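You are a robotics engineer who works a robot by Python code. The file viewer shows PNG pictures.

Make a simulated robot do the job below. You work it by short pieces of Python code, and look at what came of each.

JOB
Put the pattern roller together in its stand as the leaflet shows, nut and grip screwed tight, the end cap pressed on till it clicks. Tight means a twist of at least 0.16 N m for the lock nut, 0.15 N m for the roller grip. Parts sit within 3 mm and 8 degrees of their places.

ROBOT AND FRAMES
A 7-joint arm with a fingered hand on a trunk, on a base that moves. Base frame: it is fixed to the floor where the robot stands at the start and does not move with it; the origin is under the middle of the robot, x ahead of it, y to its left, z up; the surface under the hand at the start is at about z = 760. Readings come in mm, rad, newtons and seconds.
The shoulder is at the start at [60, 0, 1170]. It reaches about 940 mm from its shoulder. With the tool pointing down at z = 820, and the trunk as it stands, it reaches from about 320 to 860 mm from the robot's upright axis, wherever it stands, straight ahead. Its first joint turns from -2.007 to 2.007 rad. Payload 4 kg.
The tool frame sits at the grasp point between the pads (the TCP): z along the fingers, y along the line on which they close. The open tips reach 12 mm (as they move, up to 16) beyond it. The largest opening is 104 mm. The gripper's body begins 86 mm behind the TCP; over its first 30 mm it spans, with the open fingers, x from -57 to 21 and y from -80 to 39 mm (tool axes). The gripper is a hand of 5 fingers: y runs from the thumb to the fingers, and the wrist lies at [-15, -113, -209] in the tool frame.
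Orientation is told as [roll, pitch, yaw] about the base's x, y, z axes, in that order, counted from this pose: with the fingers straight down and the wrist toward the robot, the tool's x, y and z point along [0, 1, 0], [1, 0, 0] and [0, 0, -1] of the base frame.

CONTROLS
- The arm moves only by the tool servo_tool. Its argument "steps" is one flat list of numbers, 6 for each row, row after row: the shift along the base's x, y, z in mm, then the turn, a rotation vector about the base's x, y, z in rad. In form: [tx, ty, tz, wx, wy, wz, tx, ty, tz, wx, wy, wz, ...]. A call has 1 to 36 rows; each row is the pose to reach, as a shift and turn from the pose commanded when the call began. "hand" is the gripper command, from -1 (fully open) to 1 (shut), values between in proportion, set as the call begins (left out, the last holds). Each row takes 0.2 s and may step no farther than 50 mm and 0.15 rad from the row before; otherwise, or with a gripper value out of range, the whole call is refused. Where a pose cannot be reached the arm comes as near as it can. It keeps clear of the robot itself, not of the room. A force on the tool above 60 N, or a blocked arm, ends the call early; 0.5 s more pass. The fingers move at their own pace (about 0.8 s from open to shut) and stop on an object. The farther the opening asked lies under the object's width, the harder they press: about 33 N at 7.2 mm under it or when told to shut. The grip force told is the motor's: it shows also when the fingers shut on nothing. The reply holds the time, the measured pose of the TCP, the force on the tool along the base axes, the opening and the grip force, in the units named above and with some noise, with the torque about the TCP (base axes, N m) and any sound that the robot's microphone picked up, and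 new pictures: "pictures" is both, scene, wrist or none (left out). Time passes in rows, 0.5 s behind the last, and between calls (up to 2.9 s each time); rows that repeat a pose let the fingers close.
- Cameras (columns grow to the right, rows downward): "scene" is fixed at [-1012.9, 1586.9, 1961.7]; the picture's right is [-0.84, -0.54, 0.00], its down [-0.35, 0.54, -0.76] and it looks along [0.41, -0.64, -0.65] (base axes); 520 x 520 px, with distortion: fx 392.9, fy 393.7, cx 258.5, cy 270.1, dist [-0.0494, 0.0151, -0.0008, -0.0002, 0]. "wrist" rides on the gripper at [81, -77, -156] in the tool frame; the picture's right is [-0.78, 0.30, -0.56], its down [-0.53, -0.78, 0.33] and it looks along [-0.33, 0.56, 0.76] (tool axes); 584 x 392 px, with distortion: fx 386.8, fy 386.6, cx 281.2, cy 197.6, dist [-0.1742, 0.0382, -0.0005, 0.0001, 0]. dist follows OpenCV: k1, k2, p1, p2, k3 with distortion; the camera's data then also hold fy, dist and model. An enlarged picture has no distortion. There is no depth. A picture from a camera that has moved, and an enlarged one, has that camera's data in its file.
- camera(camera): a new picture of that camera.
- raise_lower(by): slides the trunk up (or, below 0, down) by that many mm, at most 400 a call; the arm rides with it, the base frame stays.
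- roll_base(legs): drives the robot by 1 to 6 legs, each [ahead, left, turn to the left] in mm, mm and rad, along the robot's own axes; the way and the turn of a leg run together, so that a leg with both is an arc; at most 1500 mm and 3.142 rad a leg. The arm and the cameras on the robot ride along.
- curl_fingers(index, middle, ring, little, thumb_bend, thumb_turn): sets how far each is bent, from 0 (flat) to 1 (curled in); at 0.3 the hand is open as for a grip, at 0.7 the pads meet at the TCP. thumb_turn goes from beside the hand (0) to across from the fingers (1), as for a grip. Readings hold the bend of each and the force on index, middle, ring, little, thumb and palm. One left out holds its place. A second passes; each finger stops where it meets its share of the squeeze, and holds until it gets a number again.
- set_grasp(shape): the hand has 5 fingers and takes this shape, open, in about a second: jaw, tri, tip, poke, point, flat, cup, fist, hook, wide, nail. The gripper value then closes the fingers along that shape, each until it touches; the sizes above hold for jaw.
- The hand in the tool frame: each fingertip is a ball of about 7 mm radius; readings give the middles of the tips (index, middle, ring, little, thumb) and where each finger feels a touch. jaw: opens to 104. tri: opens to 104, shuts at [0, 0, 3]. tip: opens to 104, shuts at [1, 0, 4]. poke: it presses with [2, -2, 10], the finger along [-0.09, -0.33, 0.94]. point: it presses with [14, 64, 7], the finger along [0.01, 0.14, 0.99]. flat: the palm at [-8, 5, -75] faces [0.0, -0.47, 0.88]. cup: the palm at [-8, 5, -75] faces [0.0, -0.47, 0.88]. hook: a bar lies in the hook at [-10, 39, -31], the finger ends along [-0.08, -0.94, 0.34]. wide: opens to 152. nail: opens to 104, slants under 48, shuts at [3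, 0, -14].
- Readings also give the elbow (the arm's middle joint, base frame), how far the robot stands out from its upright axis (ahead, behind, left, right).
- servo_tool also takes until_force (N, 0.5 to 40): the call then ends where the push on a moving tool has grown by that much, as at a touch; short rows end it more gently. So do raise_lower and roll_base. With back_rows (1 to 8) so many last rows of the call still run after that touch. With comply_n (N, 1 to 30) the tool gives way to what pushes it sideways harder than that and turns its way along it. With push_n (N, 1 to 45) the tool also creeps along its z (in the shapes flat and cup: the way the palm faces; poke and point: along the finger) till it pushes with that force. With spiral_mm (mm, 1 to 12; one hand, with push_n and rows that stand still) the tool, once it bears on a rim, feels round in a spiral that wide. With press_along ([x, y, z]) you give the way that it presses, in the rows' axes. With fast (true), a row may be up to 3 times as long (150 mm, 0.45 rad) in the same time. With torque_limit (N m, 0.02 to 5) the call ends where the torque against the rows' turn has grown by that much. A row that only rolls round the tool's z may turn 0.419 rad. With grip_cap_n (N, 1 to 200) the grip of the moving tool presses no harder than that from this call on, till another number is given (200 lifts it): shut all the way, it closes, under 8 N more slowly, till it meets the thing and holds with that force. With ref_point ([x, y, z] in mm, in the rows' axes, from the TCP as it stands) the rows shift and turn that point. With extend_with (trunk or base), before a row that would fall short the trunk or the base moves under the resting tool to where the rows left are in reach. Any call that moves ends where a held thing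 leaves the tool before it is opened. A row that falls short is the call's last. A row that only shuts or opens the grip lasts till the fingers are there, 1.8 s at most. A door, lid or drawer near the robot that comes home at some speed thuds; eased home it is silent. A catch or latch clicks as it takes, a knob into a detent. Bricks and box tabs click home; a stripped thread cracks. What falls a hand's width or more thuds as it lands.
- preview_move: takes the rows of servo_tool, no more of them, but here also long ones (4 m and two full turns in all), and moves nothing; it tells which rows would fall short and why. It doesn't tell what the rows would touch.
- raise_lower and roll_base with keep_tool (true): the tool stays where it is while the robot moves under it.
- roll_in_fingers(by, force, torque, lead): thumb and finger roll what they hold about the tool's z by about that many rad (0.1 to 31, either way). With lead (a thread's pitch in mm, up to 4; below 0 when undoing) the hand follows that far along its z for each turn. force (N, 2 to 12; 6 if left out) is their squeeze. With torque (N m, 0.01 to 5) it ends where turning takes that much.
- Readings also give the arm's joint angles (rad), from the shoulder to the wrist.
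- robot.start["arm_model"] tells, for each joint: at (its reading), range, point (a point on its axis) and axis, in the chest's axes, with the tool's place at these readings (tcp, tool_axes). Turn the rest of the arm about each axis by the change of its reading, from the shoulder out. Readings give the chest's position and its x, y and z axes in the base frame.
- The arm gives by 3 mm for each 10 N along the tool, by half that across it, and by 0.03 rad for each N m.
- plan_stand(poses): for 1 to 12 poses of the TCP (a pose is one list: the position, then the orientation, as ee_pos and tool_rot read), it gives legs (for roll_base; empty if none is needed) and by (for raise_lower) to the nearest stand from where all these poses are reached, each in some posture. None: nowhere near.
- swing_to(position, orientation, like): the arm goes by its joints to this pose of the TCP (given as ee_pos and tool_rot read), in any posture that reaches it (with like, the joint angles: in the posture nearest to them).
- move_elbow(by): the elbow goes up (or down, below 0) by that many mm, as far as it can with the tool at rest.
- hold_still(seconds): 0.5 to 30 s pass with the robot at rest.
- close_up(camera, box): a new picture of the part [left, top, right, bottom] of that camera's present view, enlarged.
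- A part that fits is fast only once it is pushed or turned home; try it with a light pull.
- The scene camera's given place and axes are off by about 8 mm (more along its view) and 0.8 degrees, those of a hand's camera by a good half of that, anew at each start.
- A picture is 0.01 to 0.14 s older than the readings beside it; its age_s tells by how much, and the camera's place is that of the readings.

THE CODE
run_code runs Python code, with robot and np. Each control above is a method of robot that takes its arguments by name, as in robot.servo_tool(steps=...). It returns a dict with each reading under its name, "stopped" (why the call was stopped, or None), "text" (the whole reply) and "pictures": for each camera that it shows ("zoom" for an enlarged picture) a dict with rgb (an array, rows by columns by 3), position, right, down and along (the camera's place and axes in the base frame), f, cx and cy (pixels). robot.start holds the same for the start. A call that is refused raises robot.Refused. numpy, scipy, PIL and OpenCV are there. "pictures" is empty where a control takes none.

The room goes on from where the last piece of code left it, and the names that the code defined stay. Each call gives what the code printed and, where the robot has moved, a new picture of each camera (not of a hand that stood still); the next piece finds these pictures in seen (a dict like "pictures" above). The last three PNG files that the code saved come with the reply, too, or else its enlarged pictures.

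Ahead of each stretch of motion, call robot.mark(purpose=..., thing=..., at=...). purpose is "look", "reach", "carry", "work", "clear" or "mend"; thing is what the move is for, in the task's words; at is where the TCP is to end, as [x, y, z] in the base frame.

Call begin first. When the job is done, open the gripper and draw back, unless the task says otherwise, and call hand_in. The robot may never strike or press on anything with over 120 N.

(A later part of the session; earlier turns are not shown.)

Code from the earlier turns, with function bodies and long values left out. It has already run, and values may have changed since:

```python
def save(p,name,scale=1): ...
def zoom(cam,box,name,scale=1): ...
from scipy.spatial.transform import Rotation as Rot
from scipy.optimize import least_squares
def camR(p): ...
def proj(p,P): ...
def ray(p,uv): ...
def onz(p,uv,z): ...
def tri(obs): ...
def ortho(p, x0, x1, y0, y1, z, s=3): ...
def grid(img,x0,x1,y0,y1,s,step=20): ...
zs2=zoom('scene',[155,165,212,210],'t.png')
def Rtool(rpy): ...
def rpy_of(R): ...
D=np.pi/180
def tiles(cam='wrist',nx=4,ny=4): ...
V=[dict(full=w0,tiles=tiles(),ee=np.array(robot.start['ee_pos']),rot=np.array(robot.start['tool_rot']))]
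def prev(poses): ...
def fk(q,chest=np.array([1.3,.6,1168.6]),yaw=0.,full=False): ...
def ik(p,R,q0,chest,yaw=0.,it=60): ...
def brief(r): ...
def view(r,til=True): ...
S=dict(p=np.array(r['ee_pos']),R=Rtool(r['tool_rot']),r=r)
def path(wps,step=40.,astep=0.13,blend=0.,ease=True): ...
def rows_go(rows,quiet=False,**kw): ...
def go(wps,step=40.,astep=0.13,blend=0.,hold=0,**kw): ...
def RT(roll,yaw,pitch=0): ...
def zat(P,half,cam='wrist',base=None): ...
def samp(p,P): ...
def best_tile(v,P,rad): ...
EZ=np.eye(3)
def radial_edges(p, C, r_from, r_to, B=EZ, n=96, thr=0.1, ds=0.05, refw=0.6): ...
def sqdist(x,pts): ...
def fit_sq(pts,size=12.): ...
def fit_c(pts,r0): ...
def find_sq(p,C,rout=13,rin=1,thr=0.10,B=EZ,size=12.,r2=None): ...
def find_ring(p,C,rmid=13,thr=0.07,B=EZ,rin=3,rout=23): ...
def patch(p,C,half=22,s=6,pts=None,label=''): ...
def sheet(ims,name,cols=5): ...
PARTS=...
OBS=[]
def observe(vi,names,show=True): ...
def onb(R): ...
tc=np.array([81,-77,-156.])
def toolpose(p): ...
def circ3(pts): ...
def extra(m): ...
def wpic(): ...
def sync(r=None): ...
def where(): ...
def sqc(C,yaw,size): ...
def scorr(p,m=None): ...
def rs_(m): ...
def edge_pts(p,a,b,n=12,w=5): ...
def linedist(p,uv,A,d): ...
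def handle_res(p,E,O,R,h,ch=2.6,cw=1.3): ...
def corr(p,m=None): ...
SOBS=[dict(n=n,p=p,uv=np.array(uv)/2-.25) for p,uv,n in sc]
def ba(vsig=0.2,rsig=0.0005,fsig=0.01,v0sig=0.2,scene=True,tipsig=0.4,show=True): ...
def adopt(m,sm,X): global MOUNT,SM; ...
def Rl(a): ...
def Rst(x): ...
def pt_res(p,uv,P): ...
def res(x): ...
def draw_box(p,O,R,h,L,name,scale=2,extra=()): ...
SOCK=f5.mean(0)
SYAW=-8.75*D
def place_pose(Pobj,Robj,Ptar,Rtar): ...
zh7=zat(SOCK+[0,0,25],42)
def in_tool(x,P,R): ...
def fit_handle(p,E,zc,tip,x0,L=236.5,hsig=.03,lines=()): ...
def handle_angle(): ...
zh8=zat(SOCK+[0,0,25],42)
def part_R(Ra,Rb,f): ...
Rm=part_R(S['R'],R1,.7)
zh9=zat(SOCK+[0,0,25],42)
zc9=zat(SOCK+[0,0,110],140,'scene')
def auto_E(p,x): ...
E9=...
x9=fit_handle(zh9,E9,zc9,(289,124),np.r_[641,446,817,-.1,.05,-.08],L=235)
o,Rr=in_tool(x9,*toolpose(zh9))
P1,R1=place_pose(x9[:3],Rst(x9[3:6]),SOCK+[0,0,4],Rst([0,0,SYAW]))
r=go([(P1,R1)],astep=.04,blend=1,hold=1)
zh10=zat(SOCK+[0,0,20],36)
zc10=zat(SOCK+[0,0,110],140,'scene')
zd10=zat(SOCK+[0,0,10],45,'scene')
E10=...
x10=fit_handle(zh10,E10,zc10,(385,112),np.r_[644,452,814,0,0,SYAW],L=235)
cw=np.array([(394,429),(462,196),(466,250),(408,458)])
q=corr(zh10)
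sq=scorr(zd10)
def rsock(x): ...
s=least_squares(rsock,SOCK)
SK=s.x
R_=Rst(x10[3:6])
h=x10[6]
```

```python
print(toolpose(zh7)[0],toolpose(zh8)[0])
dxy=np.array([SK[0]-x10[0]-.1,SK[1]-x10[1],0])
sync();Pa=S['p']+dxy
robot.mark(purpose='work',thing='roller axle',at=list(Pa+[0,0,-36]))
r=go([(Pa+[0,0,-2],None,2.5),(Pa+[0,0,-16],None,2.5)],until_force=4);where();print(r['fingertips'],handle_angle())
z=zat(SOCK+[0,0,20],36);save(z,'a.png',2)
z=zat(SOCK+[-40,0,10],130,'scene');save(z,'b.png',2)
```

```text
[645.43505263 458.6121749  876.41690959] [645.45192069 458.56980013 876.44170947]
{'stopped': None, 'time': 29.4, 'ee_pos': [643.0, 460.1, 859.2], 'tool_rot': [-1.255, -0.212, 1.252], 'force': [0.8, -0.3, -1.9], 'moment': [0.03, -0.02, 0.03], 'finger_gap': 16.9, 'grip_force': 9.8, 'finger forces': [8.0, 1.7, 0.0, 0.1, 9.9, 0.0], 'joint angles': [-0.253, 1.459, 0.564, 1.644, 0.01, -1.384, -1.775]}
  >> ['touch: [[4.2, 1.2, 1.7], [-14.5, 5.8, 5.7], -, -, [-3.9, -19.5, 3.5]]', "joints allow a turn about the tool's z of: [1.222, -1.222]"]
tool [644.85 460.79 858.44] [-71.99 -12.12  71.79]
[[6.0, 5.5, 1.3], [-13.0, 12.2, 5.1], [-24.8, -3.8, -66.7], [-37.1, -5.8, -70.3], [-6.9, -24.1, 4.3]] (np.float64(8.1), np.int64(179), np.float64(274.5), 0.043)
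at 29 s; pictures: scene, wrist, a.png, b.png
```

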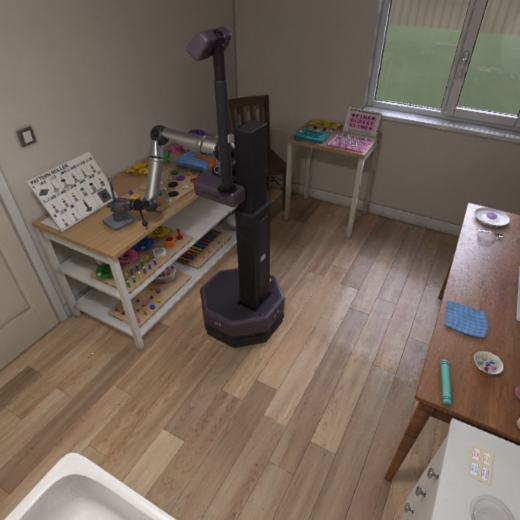

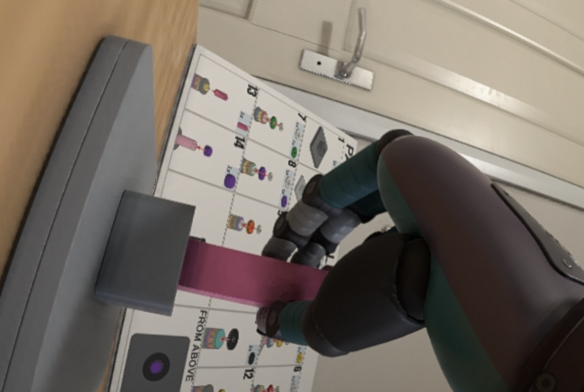

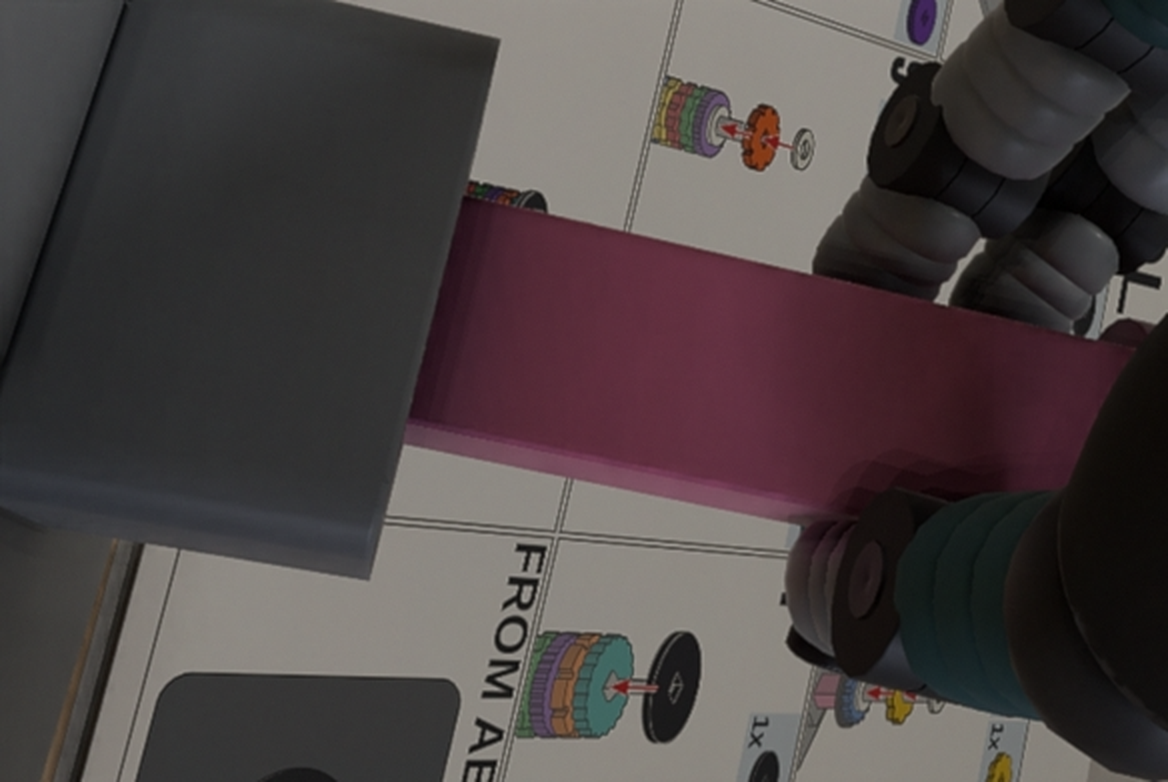

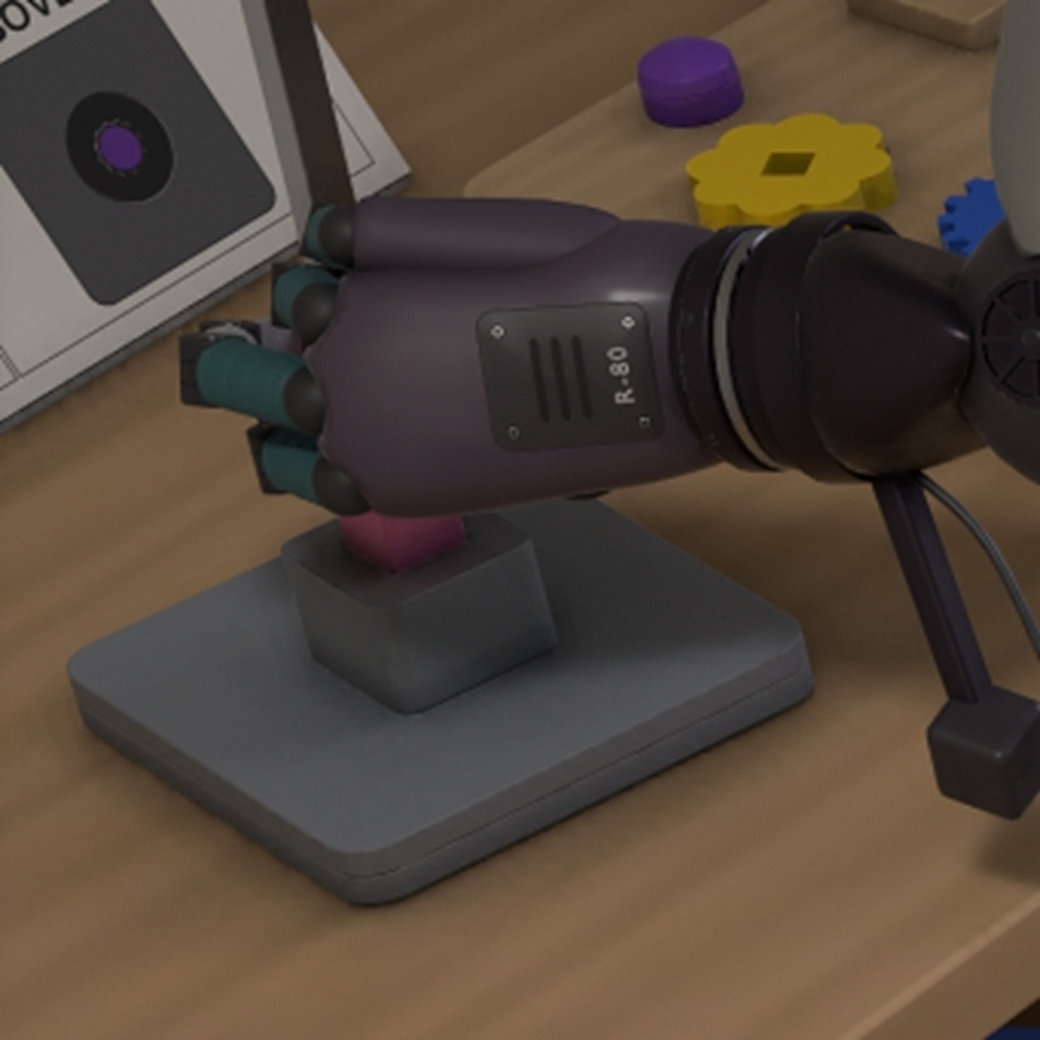

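```python
r=rows_go([[0,0,-3*k,0,0,0] for k in range(1,11)],until_force=5);where();print(r['fingertips'],handle_angle())
z=zat(SOCK+[0,0,20],36);save(z,'a.png',2)
z=zat(SOCK+[-60,0,10],130,'scene');save(z,'b.png',2)
```

```text
{'stopped': None, 'time': 31.8, 'ee_pos': [643.9, 460.7, 830.1], 'tool_rot': [-1.255, -0.212, 1.252], 'force': [2.1, 0.3, 0.3], 'moment': [-0.02, -0.01, -0.04], 'finger_gap': 17.0, 'grip_force': 8.8, 'finger forces': [8.3, 1.6, 0.0, 0.0, 8.5, 0.0], 'joint angles': [-0.276, 1.529, 0.536, 1.58, -0.01, -1.391, -1.751]}
  >> ['touch: [[5.5, 0.7, 1.4], [-14.7, 5.7, 4.9], -, -, [-4.8, -18.9, 4.6]]', "joints allow a turn about the tool's z of: [1.222, -1.222]"]
tool [644.14 459.9  828.8 ] [-72.05 -12.04  71.76]
[[6.2, 6.7, 2.0], [-13.0, 11.6, 5.1], [-24.8, -3.8, -66.7], [-37.1, -5.8, -70.3], [-6.9, -24.1, 4.3]] (np.float64(-2.3), np.int64(247), np.float64(279.1), 0.02)
at 32 s; pictures: scene, wrist, a.png, b.png
```

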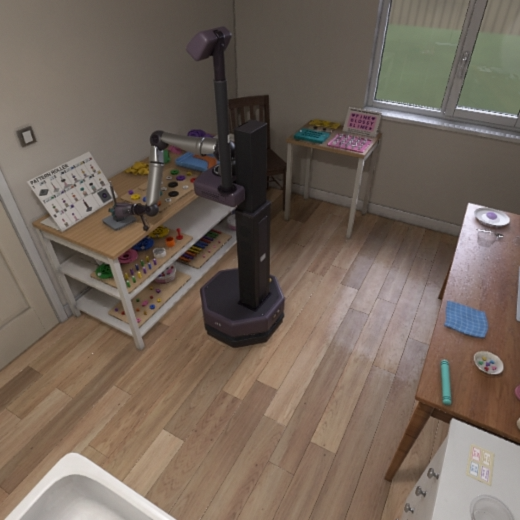

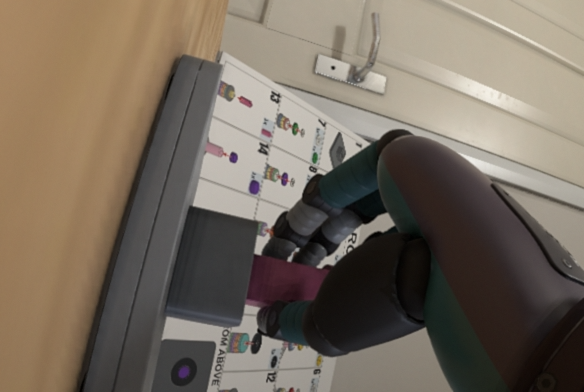

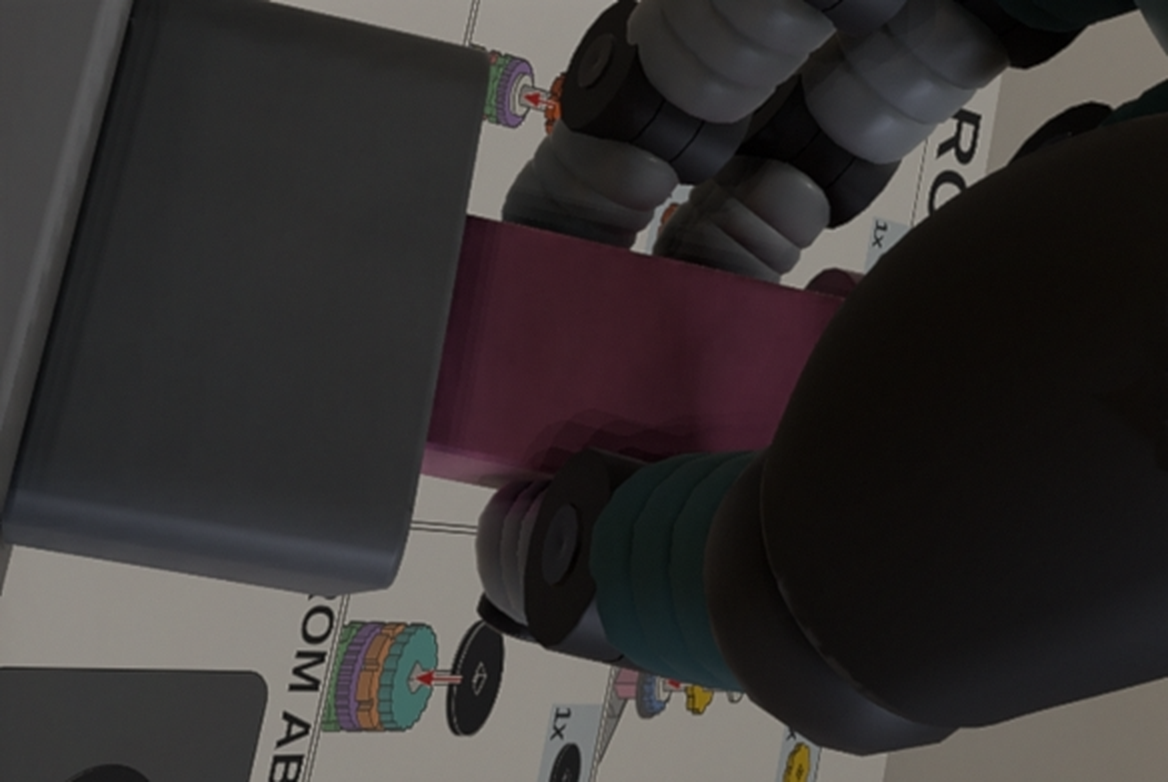

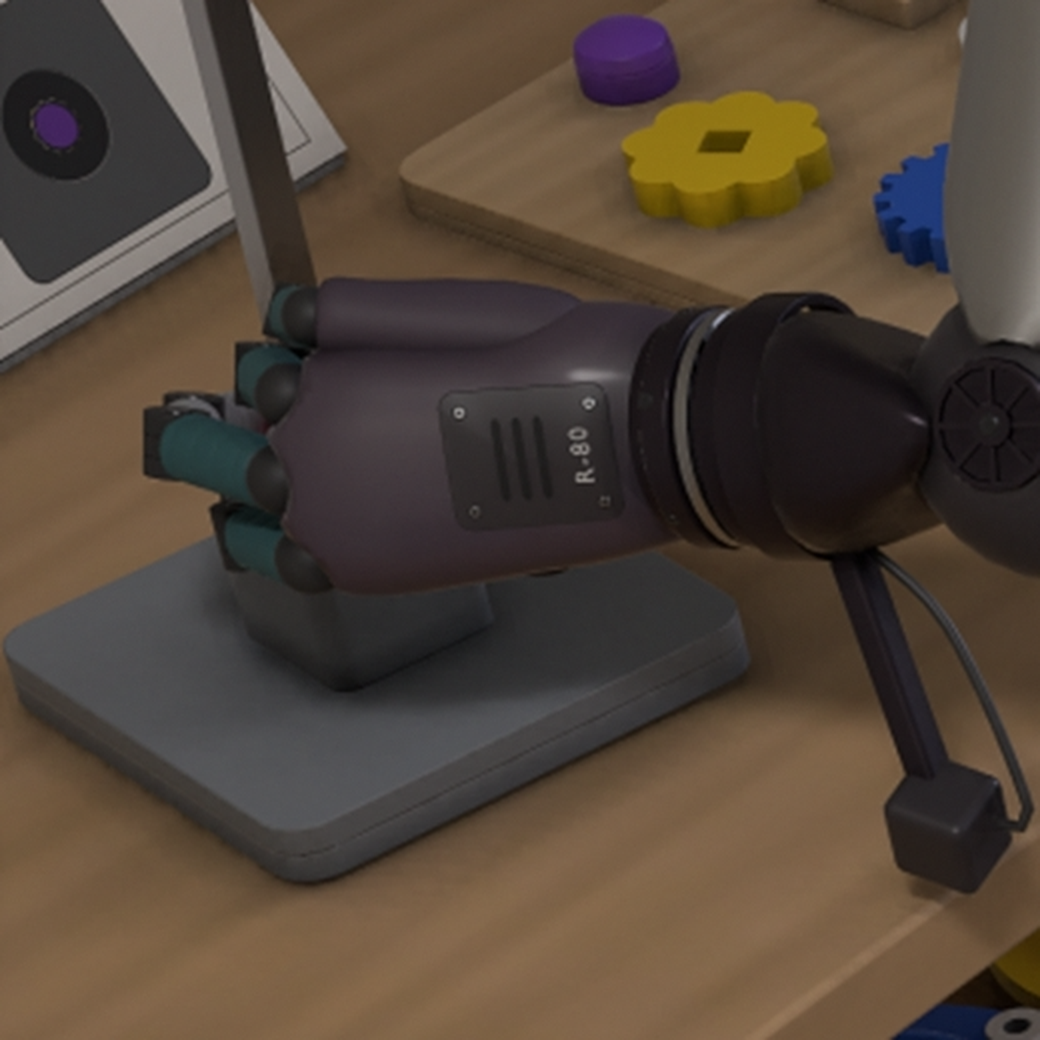

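```python
r=rows_go([[0,0,-1,0,0,0],[0,0,-2,0,0,0],[0,0,-3,0,0,0],[0,0,-3,0,0,0]],until_force=5);where();print(r['fingertips'])
z2=zat(SOCK+[0,0,20],36);save(z2,'a.png',2)
```

```text
{'stopped': None, 'time': 32.8, 'ee_pos': [644.2, 461.5, 828.6], 'tool_rot': [-1.257, -0.212, 1.252], 'force': [2.5, 1.7, 4.6], 'moment': [-0.06, -0.03, -0.05], 'finger_gap': 17.1, 'grip_force': 9.4, 'finger forces': [8.4, 1.6, 0.0, 0.1, 8.4, 0.0], 'joint angles': [-0.278, 1.536, 0.534, 1.571, -0.014, -1.393, -1.747]}
  >> ['touch: [[4.8, 1.2, 2.5], [-14.8, 6.9, 4.6], -, -, [-5.1, -18.2, 4.3]]', "joints allow a turn about the tool's z of: [1.222, -1.222]"]
tool [643.37 460.44 826.19] [-72.13 -12.16  71.68]
[[6.2, 6.7, 2.0], [-13.0, 11.6, 5.1], [-24.8, -3.8, -66.7], [-37.1, -5.8, -70.3], [-6.8, -23.8, 5.4]]
at 33 s; pictures: scene, wrist, a.png
```

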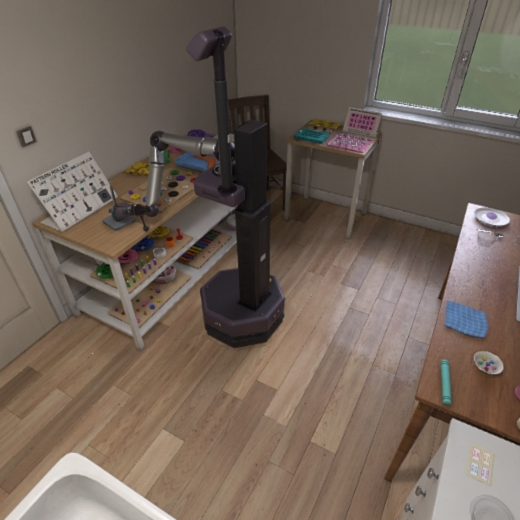

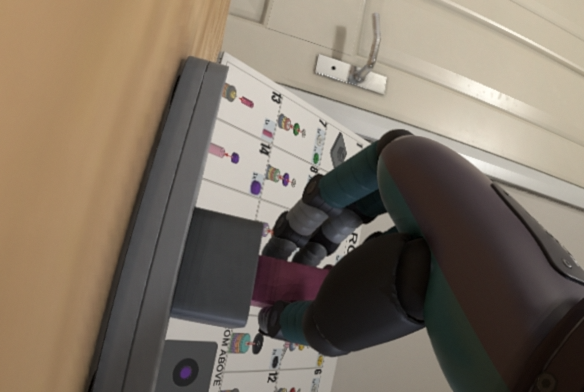

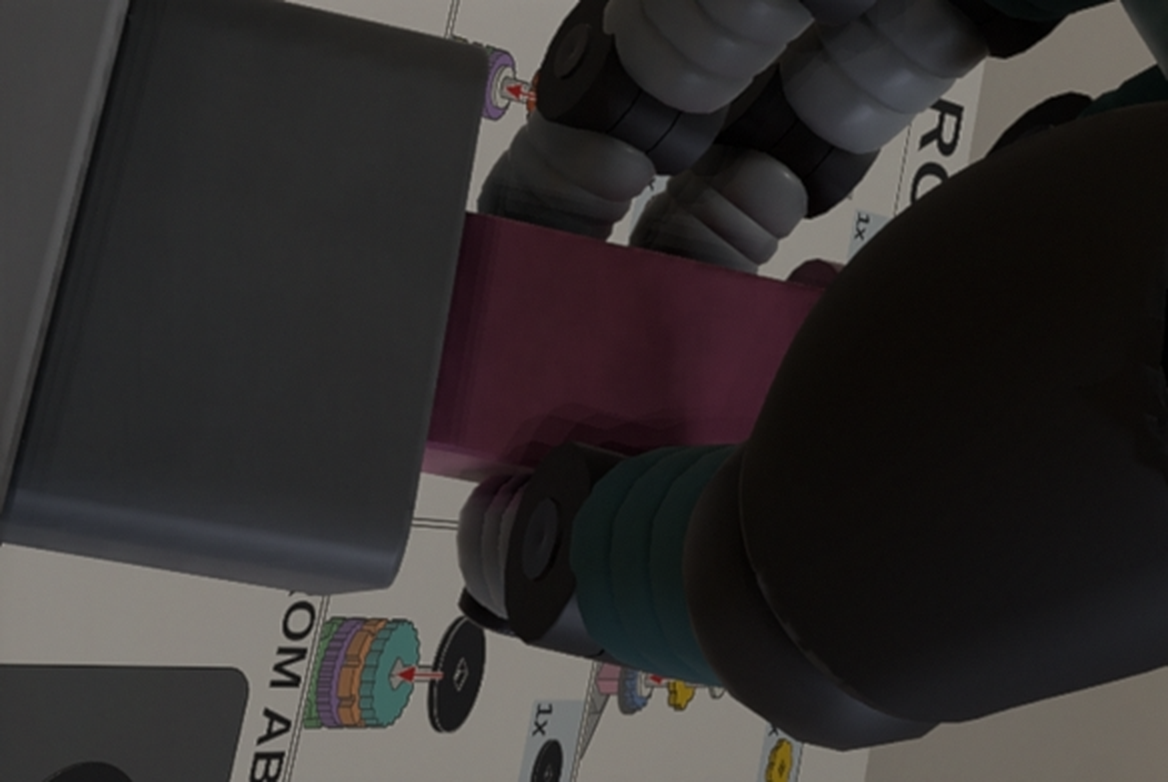

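```python
sync()
robot.mark(purpose='clear',thing='roller axle',at=list(S['p']+[-60,-5,25]))
r=rows_go([[0,0,1.5,0,0,0],[0,0,2,0,0,0],[0,0,2,0,0,0]],hand=-0.3,quiet=True);print(r['fingertips'],r['finger forces'],r['force'])
sync()
Hb=np.array([575,85,850.]);Rb=RT(25,5)
wps=[(S['p']+[-65,0,25],None,22),((555,410,910),part_R(S['R'],Rb,.25),40),((565,190,900),Rb,40),(Hb,Rb,35)]
rows=path(wps,blend=1.5);print(len(rows))
pv=robot.preview_move(steps=[float(x) for x in rows.ravel()]);print(pv['text'])
if 'every row' in pv['text'] and max(r['finger forces'])<1:
    robot.mark(purpose='reach',thing='black end disc',at=list(Hb))
    r=rows_go(rows);where()
    r=robot.set_grasp(shape='tip');print(r['fingertips'],r['bend'],r['finger_gap'])
    z=zat(SOCK+[0,0,100],140,'scene');save(z,'a.png',2)
```

```text
[[7.6, 40.3, 3.9], [-9.3, 41.0, 4.1], [-25.0, -5.8, -58.3], [-36.3, -7.8, -62.7], [-0.6, -43.1, 2.7]] [0.0, 0.0, 0.0, 0.1, 0.1, 0.0] [0.1, 1.3, 0.9]
23
every row is in reach
fingertips at the last pose, as now bent (base frame): [[614.0, 99.0, 850.0], [616.0, 82.0, 842.0], [573.0, 39.0, 892.0], [572.0, 27.0, 892.0], [532.0, 83.0, 847.0]]
{'stopped': None, 'time': 40.1, 'ee_pos': [576.0, 84.8, 850.3], 'tool_rot': [0.435, 0.0, 0.086], 'force': [-0.4, 0.1, -0.3], 'moment': [-0.01, -0.04, 0.01], 'finger_gap': 67.8, 'grip_force': 0.0, 'finger forces': [0.1, 0.0, 0.0, 0.0, 0.1, 0.1], 'joint angles': [1.098, 1.229, 0.815, 1.904, 0.744, -0.009, -1.496]}
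  >> ["joints allow a turn about the tool's z of: [6.283, -3.142]"]
tool [574.32  85.11 849.43] [25.02  0.04  4.85]
[[1.5, 55.9, 2.8], [-8.0, -4.7, -44.8], [-25.1, -7.3, -54.8], [-36.4, -7.9, -62.1], [0.1, -58.9, 1.5]] [0.31, 0.92, 0.95, 0.96, 0.33, 0.97] 102.0
at 41 s; pictures: scene, wrist, a.png
```

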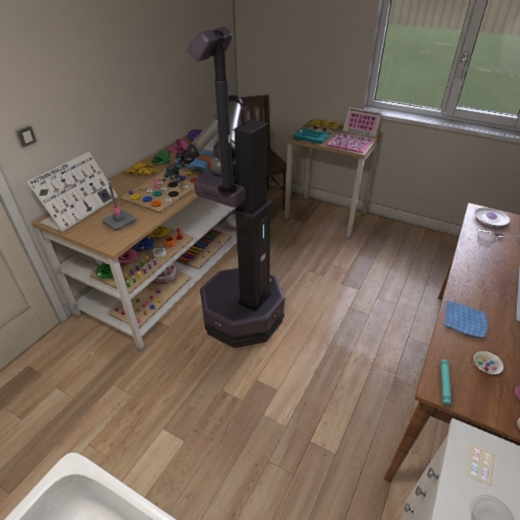

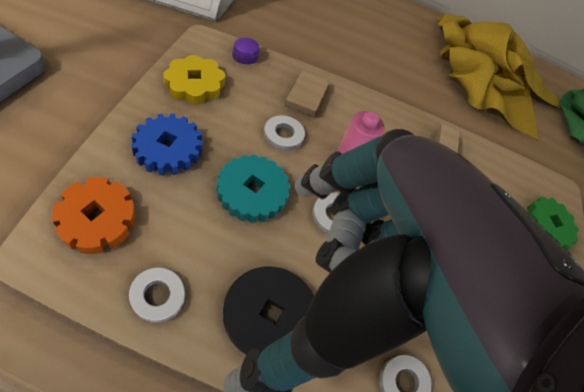

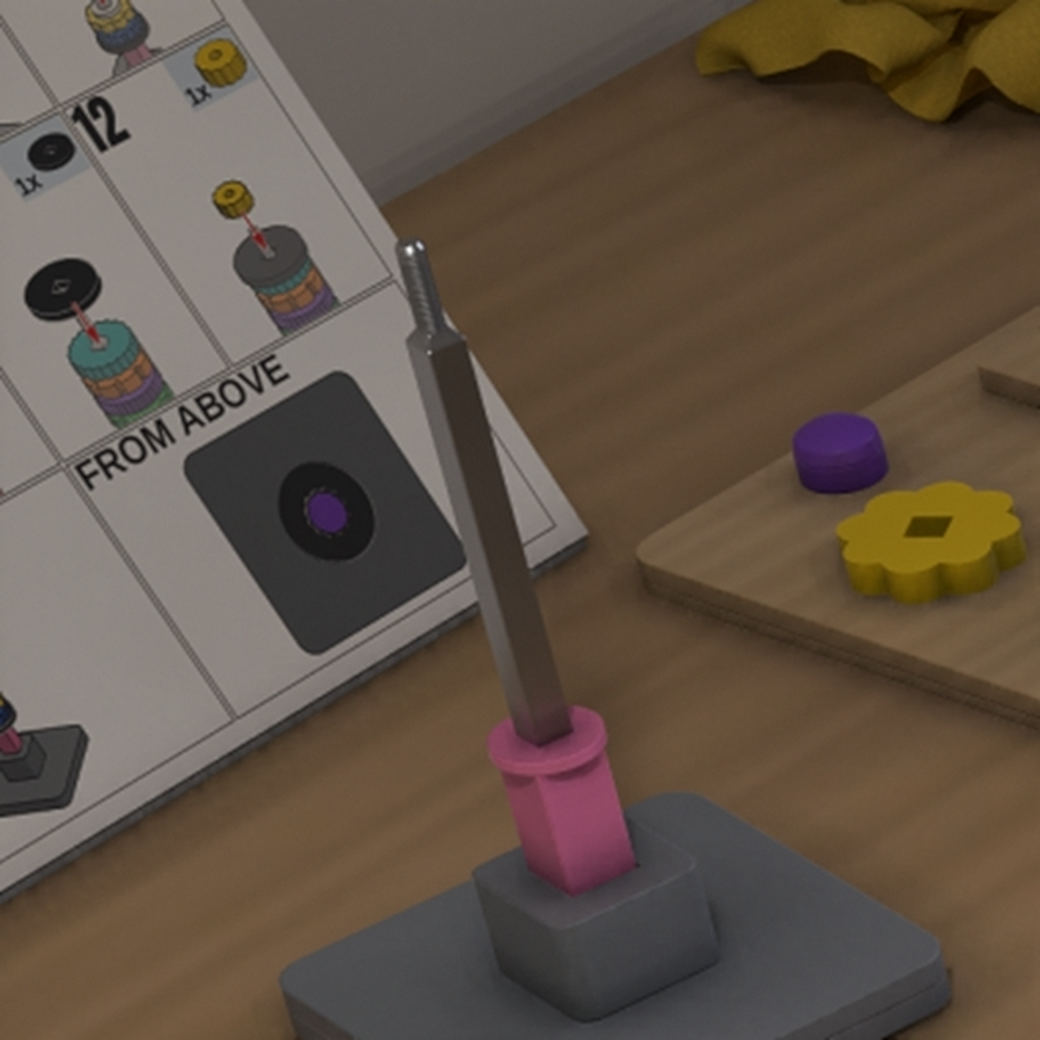

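```python
def zfeat(n,half=None):
    C=np.array(PARTS[n],float);half=half or (24 if n[0]=='w' else 16)
    z=zat(C,half,base=wpic());p=corr(z)
    f=find_ring(p,C) if n[0]=='w' else find_sq(p,C,thr=0.15 if n[:3]=='blk' else 0.10)
    return z,f
def observe_now(names):
    vi=len(V);V.append(dict(full=wpic()['raw'],tiles=[]));ims=[]
    for n in names:
        z,f=zfeat(n)
        if f is None: print(n,'fail');continue
        print(n,np.round(f['C'],2),np.round(f['C']-PARTS[n],2)[:2],{k:(round(float(f[k]/D),1) if k=='yaw' else np.round(f[k],2).tolist()) for k in f if k not in('C','pts','p','Co')})
        if f['n']>=70: OBS.append(dict(v=vi,n=n,p=z,f=f,uv=proj(f['p'],f['C'])))
        V[vi]['tiles'].append(z);ims.append(patch(f['p'],f['C'],pts=f['pts'],label=n,s=5))
    return ims
PARTS['green'][2]=PARTS['red'][2]=782.5;PARTS['w6'][2]=777.8
for n,p,uv in (('green',zs2,(360,229)),('red',zs2,(722,377)),('w6',zs2,(558,510)),('blk2',zs2,(329,458)),('blk1',zs2,(339,627))):
    SOBS.append(dict(n=n,p=p,uv=np.array(uv)/2-.25))
    if n[:3]!='blk': PARTS[n]=onz(scorr(p),np.array(uv)/2-.25,PARTS[n][2])
ims=observe_now(['yellow','blue','teal','orange','w1','w3','w6','blk1','green']);sheet(ims,'a.png')
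adopt(*ba(fsig=1e-5,v0sig=1))
zb=zat(PARTS['blk1'],38,base=wpic());save(zb,'b.png',2)
zw=zat(PARTS['w1'],14,base=wpic());save(zw,'c.png',2)
```

```text
yellow [742.47 230.79 782.51] [-2.2   0.12] {'yaw': 32.4, 'size': 12.64, 'n': 96}
blue [663.8  211.   782.51] [-2.01  0.17] {'yaw': -1.0, 'size': 12.67, 'n': 96}
teal [658.99 131.07 782.5 ] [-2.    0.42] {'yaw': -11.1, 'size': 12.7, 'n': 96}
orange [582.39 222.56 782.5 ] [-1.79  0.15] {'yaw': -15.2, 'size': 12.67, 'n': 96}
w1 [726.73 131.53 777.75] [-2.21  0.3 ] {'ri': 8.73, 'ro': 17.83, 'n': 75, 'no': 76}
w3 [553.05 152.68 777.76] [-1.67  0.31] {'ri': 8.74, 'ro': 17.64, 'n': 79, 'no': 74}
w6 [568.58 -22.37 777.8 ] [-0.43  0.45] {'ri': 9.04, 'ro': 17.89, 'n': 58, 'no': 48}
blk1 [575.17  79.71 778.5 ] [-1.86  0.5 ] {'yaw': -6.0, 'size': 13.05, 'n': 92}
green [ 763.24 -139.99  782.5 ] [-1.34  0.85] {'yaw': 37.2, 'size': 12.7, 'n': 96}
mount [-2.66 -2.66 -2.95] [-0.392  0.207 -0.007] -0.0 sd [0.47 0.36 0.54] [0.058 0.091 0.066] 0.0 cost 34.6
scene [-3.6  0.  13.5] [0.11 0.04 0.51] 0.0
[(1, 'yellow', 0.18), ('s', 'yellow', 0.34), ('s', 'blue', 0.18), ('s', 'teal', 0.22), ('s', 'orange', 0.3), ('s', 'w1', 0.22), ('s', 'w3', 0.42), ('s', 'w2', 0.16), ('s', 'w5', 0.29), ('s', 'purple', 0.37), ('s', 'socket', 0.62), ('s', 'green', 0.27), ('s', 'blk2', 0.26)]
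dv [[0.43, -0.3, -0.15], [-0.17, -0.1, 0.38], [0.21, 0.5, -0.05], [-0.49, -0.1, -0.09], [-0.02, -0.07, -0.04], [-0.08, 0.08, -0.11], [0.8, -0.13, 0.17]]
{'blk1': [576.6, 79.4, 777.9], 'blk2': [661.6, -9.1, 777.0], 'blue': [665.8, 211.1, 782.1], 'green': [764.5, -141.0, 782.1], 'orange': [584.1, 222.8, 782.1], 'purple': [675.2, -98.4, 782.1], 'socket': [643.8, 452.8, 809.7], 'teal': [660.8, 130.8, 782.1], 'w1': [728.9, 131.3, 777.1], 'w2': [671.3, 63.5, 777.2], 'w3': [554.5, 152.7, 777.2], 'w4': [745.4, 20.1, 777.2], 'w5': [743.6, -62.1, 777.2], 'yellow': [744.8, 230.8, 782.1]}
at 41 s; pictures: a.png, b.png, c.png
```

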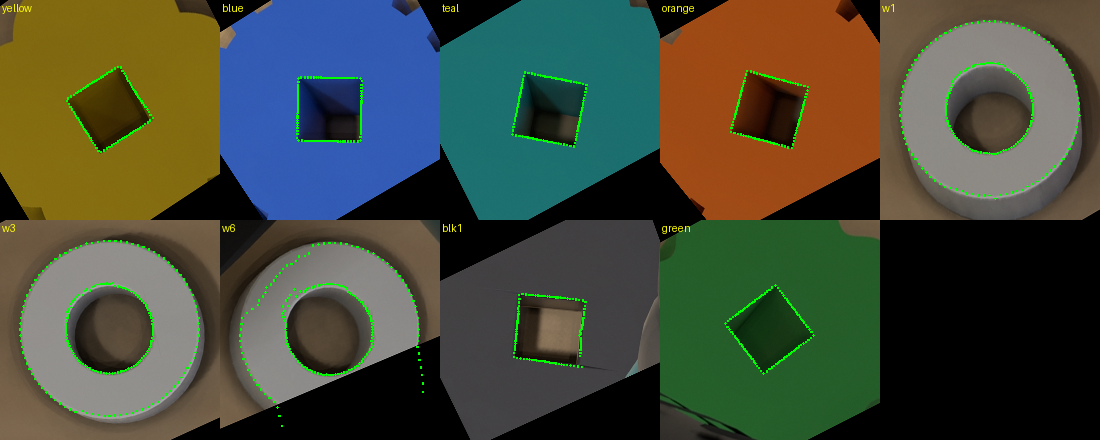

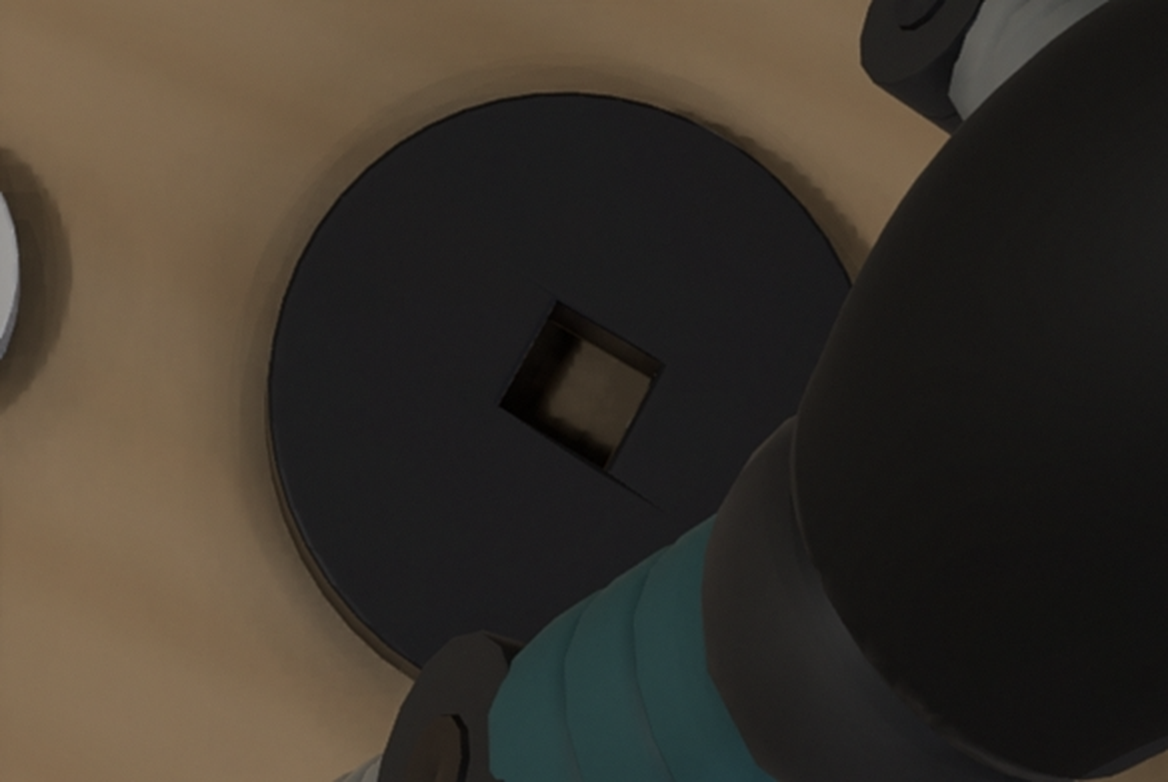

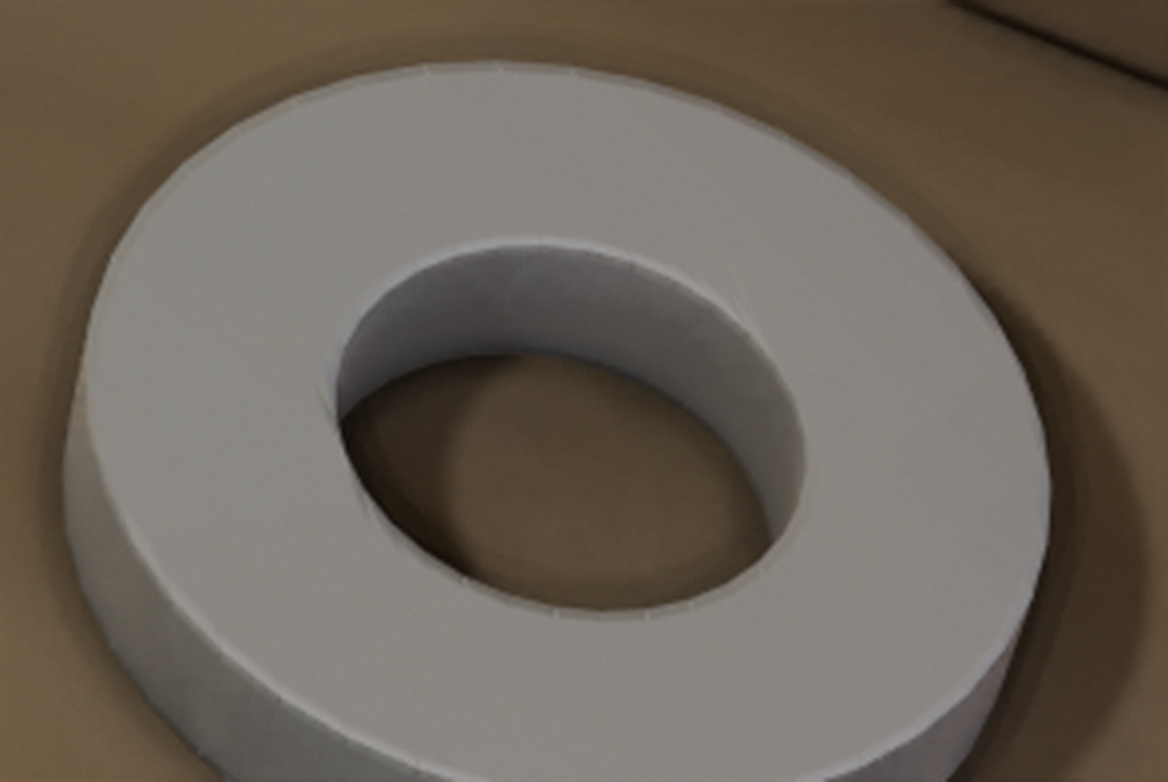

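```python
q=corr(zw);f=find_ring(q,PARTS['w1']);print(f['C'],f['ri'],f['ro'])
for uv in ((440,365),(530,352),(640,380),(720,440)):
    zz=np.arange(765,778,.05);e=[abs(np.linalg.norm(onz(q,np.array(uv)/2-.25,z)[:2]-f['C'][:2])-8.6) for z in zz];print(zz[np.argmin(e)])
def find_rim(p,C,r0,r1,B=EZ,thr=.25):
    pts=radial_edges(p,C,r0,r1,B,n=120,thr=thr);x,n=fit_c(pts,(r0+r1)/2);return np.array(C)+B[:,:2]@x[:2],x[2],n,np.array(C)+pts@B[:,:2].T
q=corr(zb);C,rr,n,pts=find_rim(q,PARTS['blk1'],26,36);print(C,rr,n)
patch(q,C,40,8,pts).save('a.png')
zt=zat((644,452,990),26,'scene');save(zt,'b.png',2)
zt2=zat((644,452,850),36,'scene');save(zt2,'c.png',2)
```

```text
[727.48107129 131.31463113 777.14819504] 8.752772935807872 17.903353063243692
771.2499999999943
771.599999999994
771.7499999999939
771.6999999999939
[575.53216457  80.06744019 777.87388886] 31.83162482419022 61
at 41 s; pictures: a.png, b.png, c.png
```

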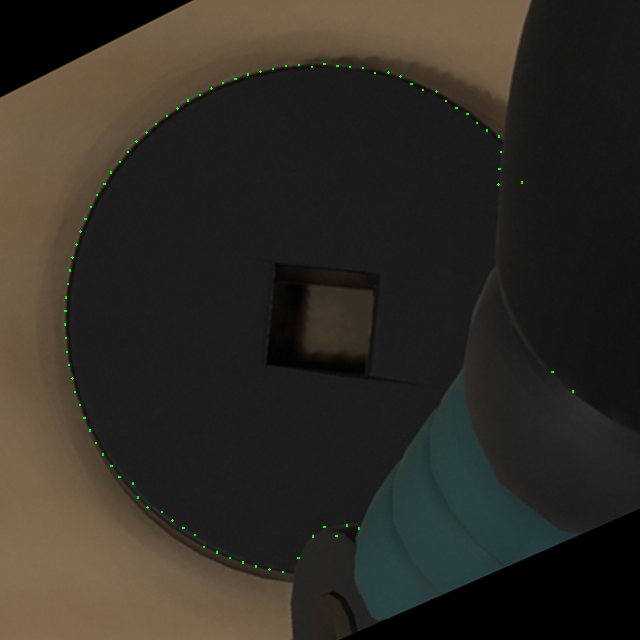

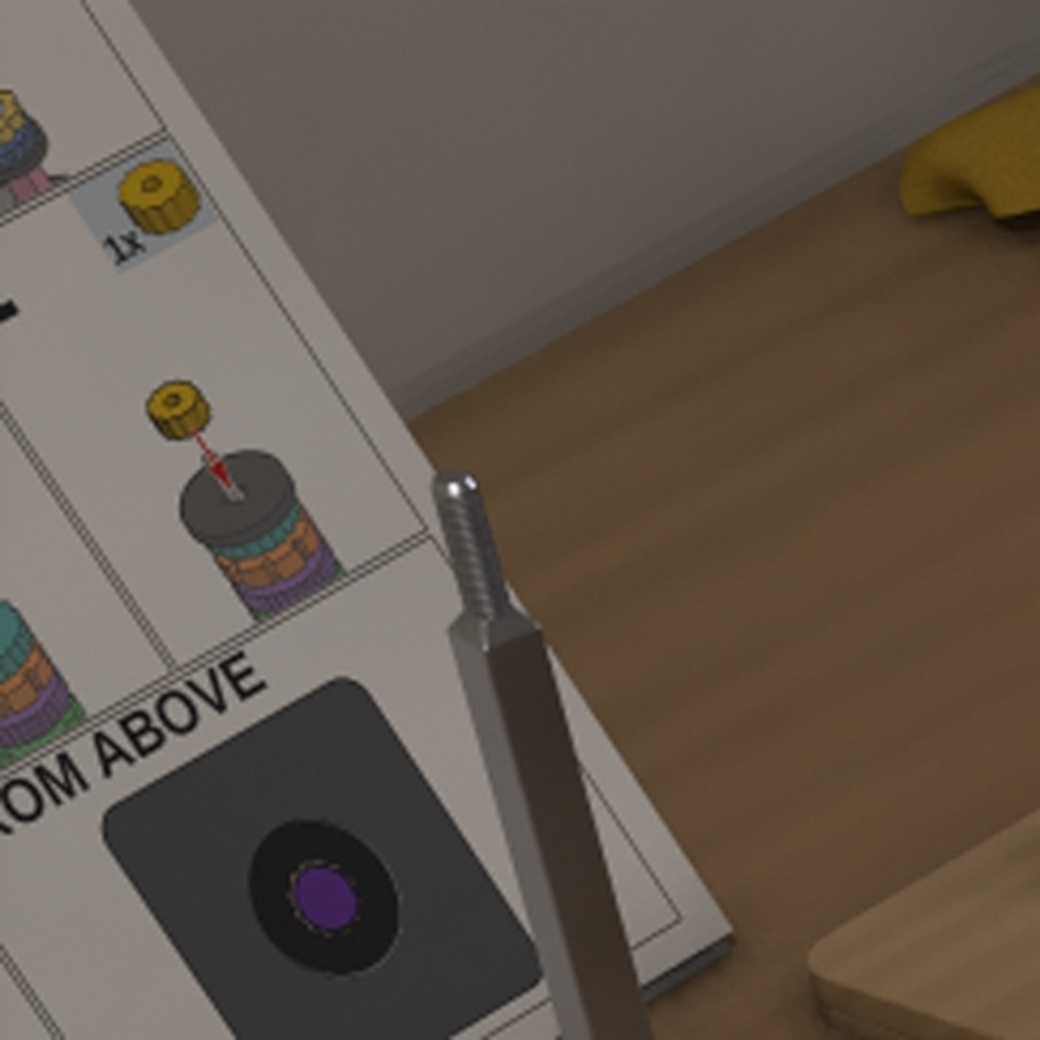

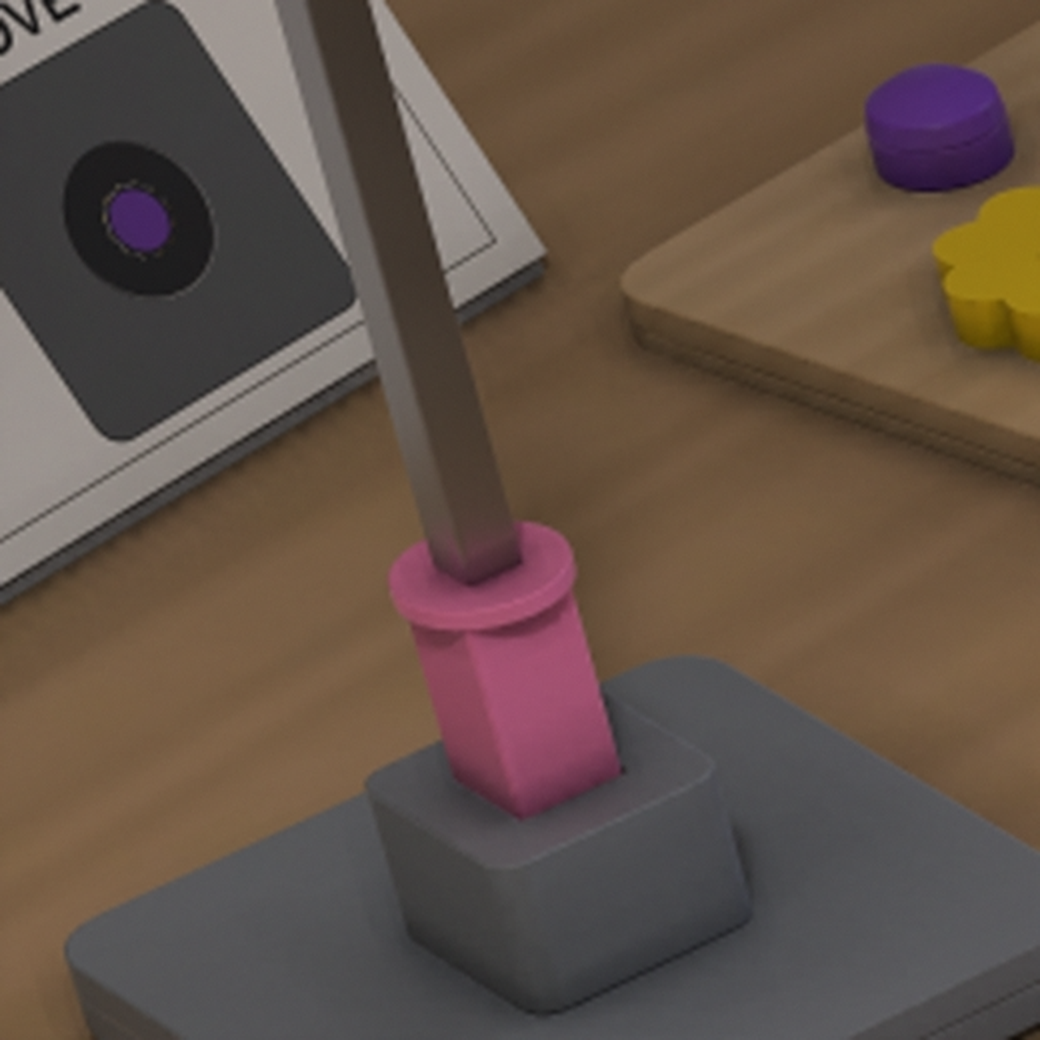

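```python
TRAY=771.3
def hand_for(gap): return float(np.clip(1-gap/52.3,-1,1))
PIN=np.array([0.8,-1.0,3.2])   # middle between the two tips, tool frame
def tcp_for(C,R,pin=None): return np.array(C)-R@(PIN if pin is None else pin)
sync()
Cb=np.array([575.5,80.0,TRAY+7])
Pg=tcp_for(Cb,Rb);print(Pg)
robot.mark(purpose='reach',thing='black end disc',at=list(Pg))
r=go([(Pg+[0,0,25],Rb,30),(Pg+[0,0,4],Rb,12)],blend=1,hand=hand_for(73));P,R=where();t=np.array(r['fingertips']);print(t,(P+R@t[0]),(P+R@t[4]))
zb=zat(PARTS['blk1'],42,base=wpic());save(zb,'a.png',2)
q=corr(zb);C,rr,n,pts=find_rim(q,PARTS['blk1'],26,36);print(C,rr,n);f=find_sq(q,C,thr=.15);print(f['C'],f['yaw']/D,f['size'],f['n'])
z=zat(Pg+[0,0,20],70,'scene');save(z,'b.png',2)
```

```text
[576.67725419  78.0176363  780.86209031]
{'stopped': None, 'time': 42.5, 'ee_pos': [576.6, 79.7, 785.3], 'tool_rot': [0.436, -0.001, 0.087], 'force': [1.5, -0.3, 0.2], 'moment': [0.01, 0.02, -0.02], 'finger_gap': 71.3, 'grip_force': 0.1, 'finger forces': [0.1, 0.0, 0.0, 0.1, 0.0, 0.0], 'joint angles': [1.115, 1.438, 0.799, 1.803, 0.635, -0.047, -1.552]}
  >> ["joints allow a turn about the tool's z of: [6.283, -2.967]"]
tool [575.57  78.88 784.13] [24.93 -0.03  4.86]
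[[  0.   43.8   4. ]
 [ -9.6  -4.6 -46.6]
 [-25.1  -7.3 -54.8]
 [-37.4  -8.1 -62.6]
 [ -0.3 -44.6   3.6]] [619.06894438  84.27114243 780.52993599] [531.02436307  76.33855474 780.71902298]
[579.90438901  83.64158022 777.87388886] 32.177298153108985 3
Traceback (most recent call last):
  File "code45", line 12, in <module>
    q=corr(zb);C,rr,n,pts=find_rim(q,PARTS['blk1'],26,36);print(C,rr,n);f=find_sq(q,C,thr=.15);print(f['C'],f['yaw']/D,f['size'],f['n'])
                                                                                                     ~^^^^^
TypeError: 'NoneType' object is not subscriptable
at 43 s; pictures: scene, wrist, a.png
```

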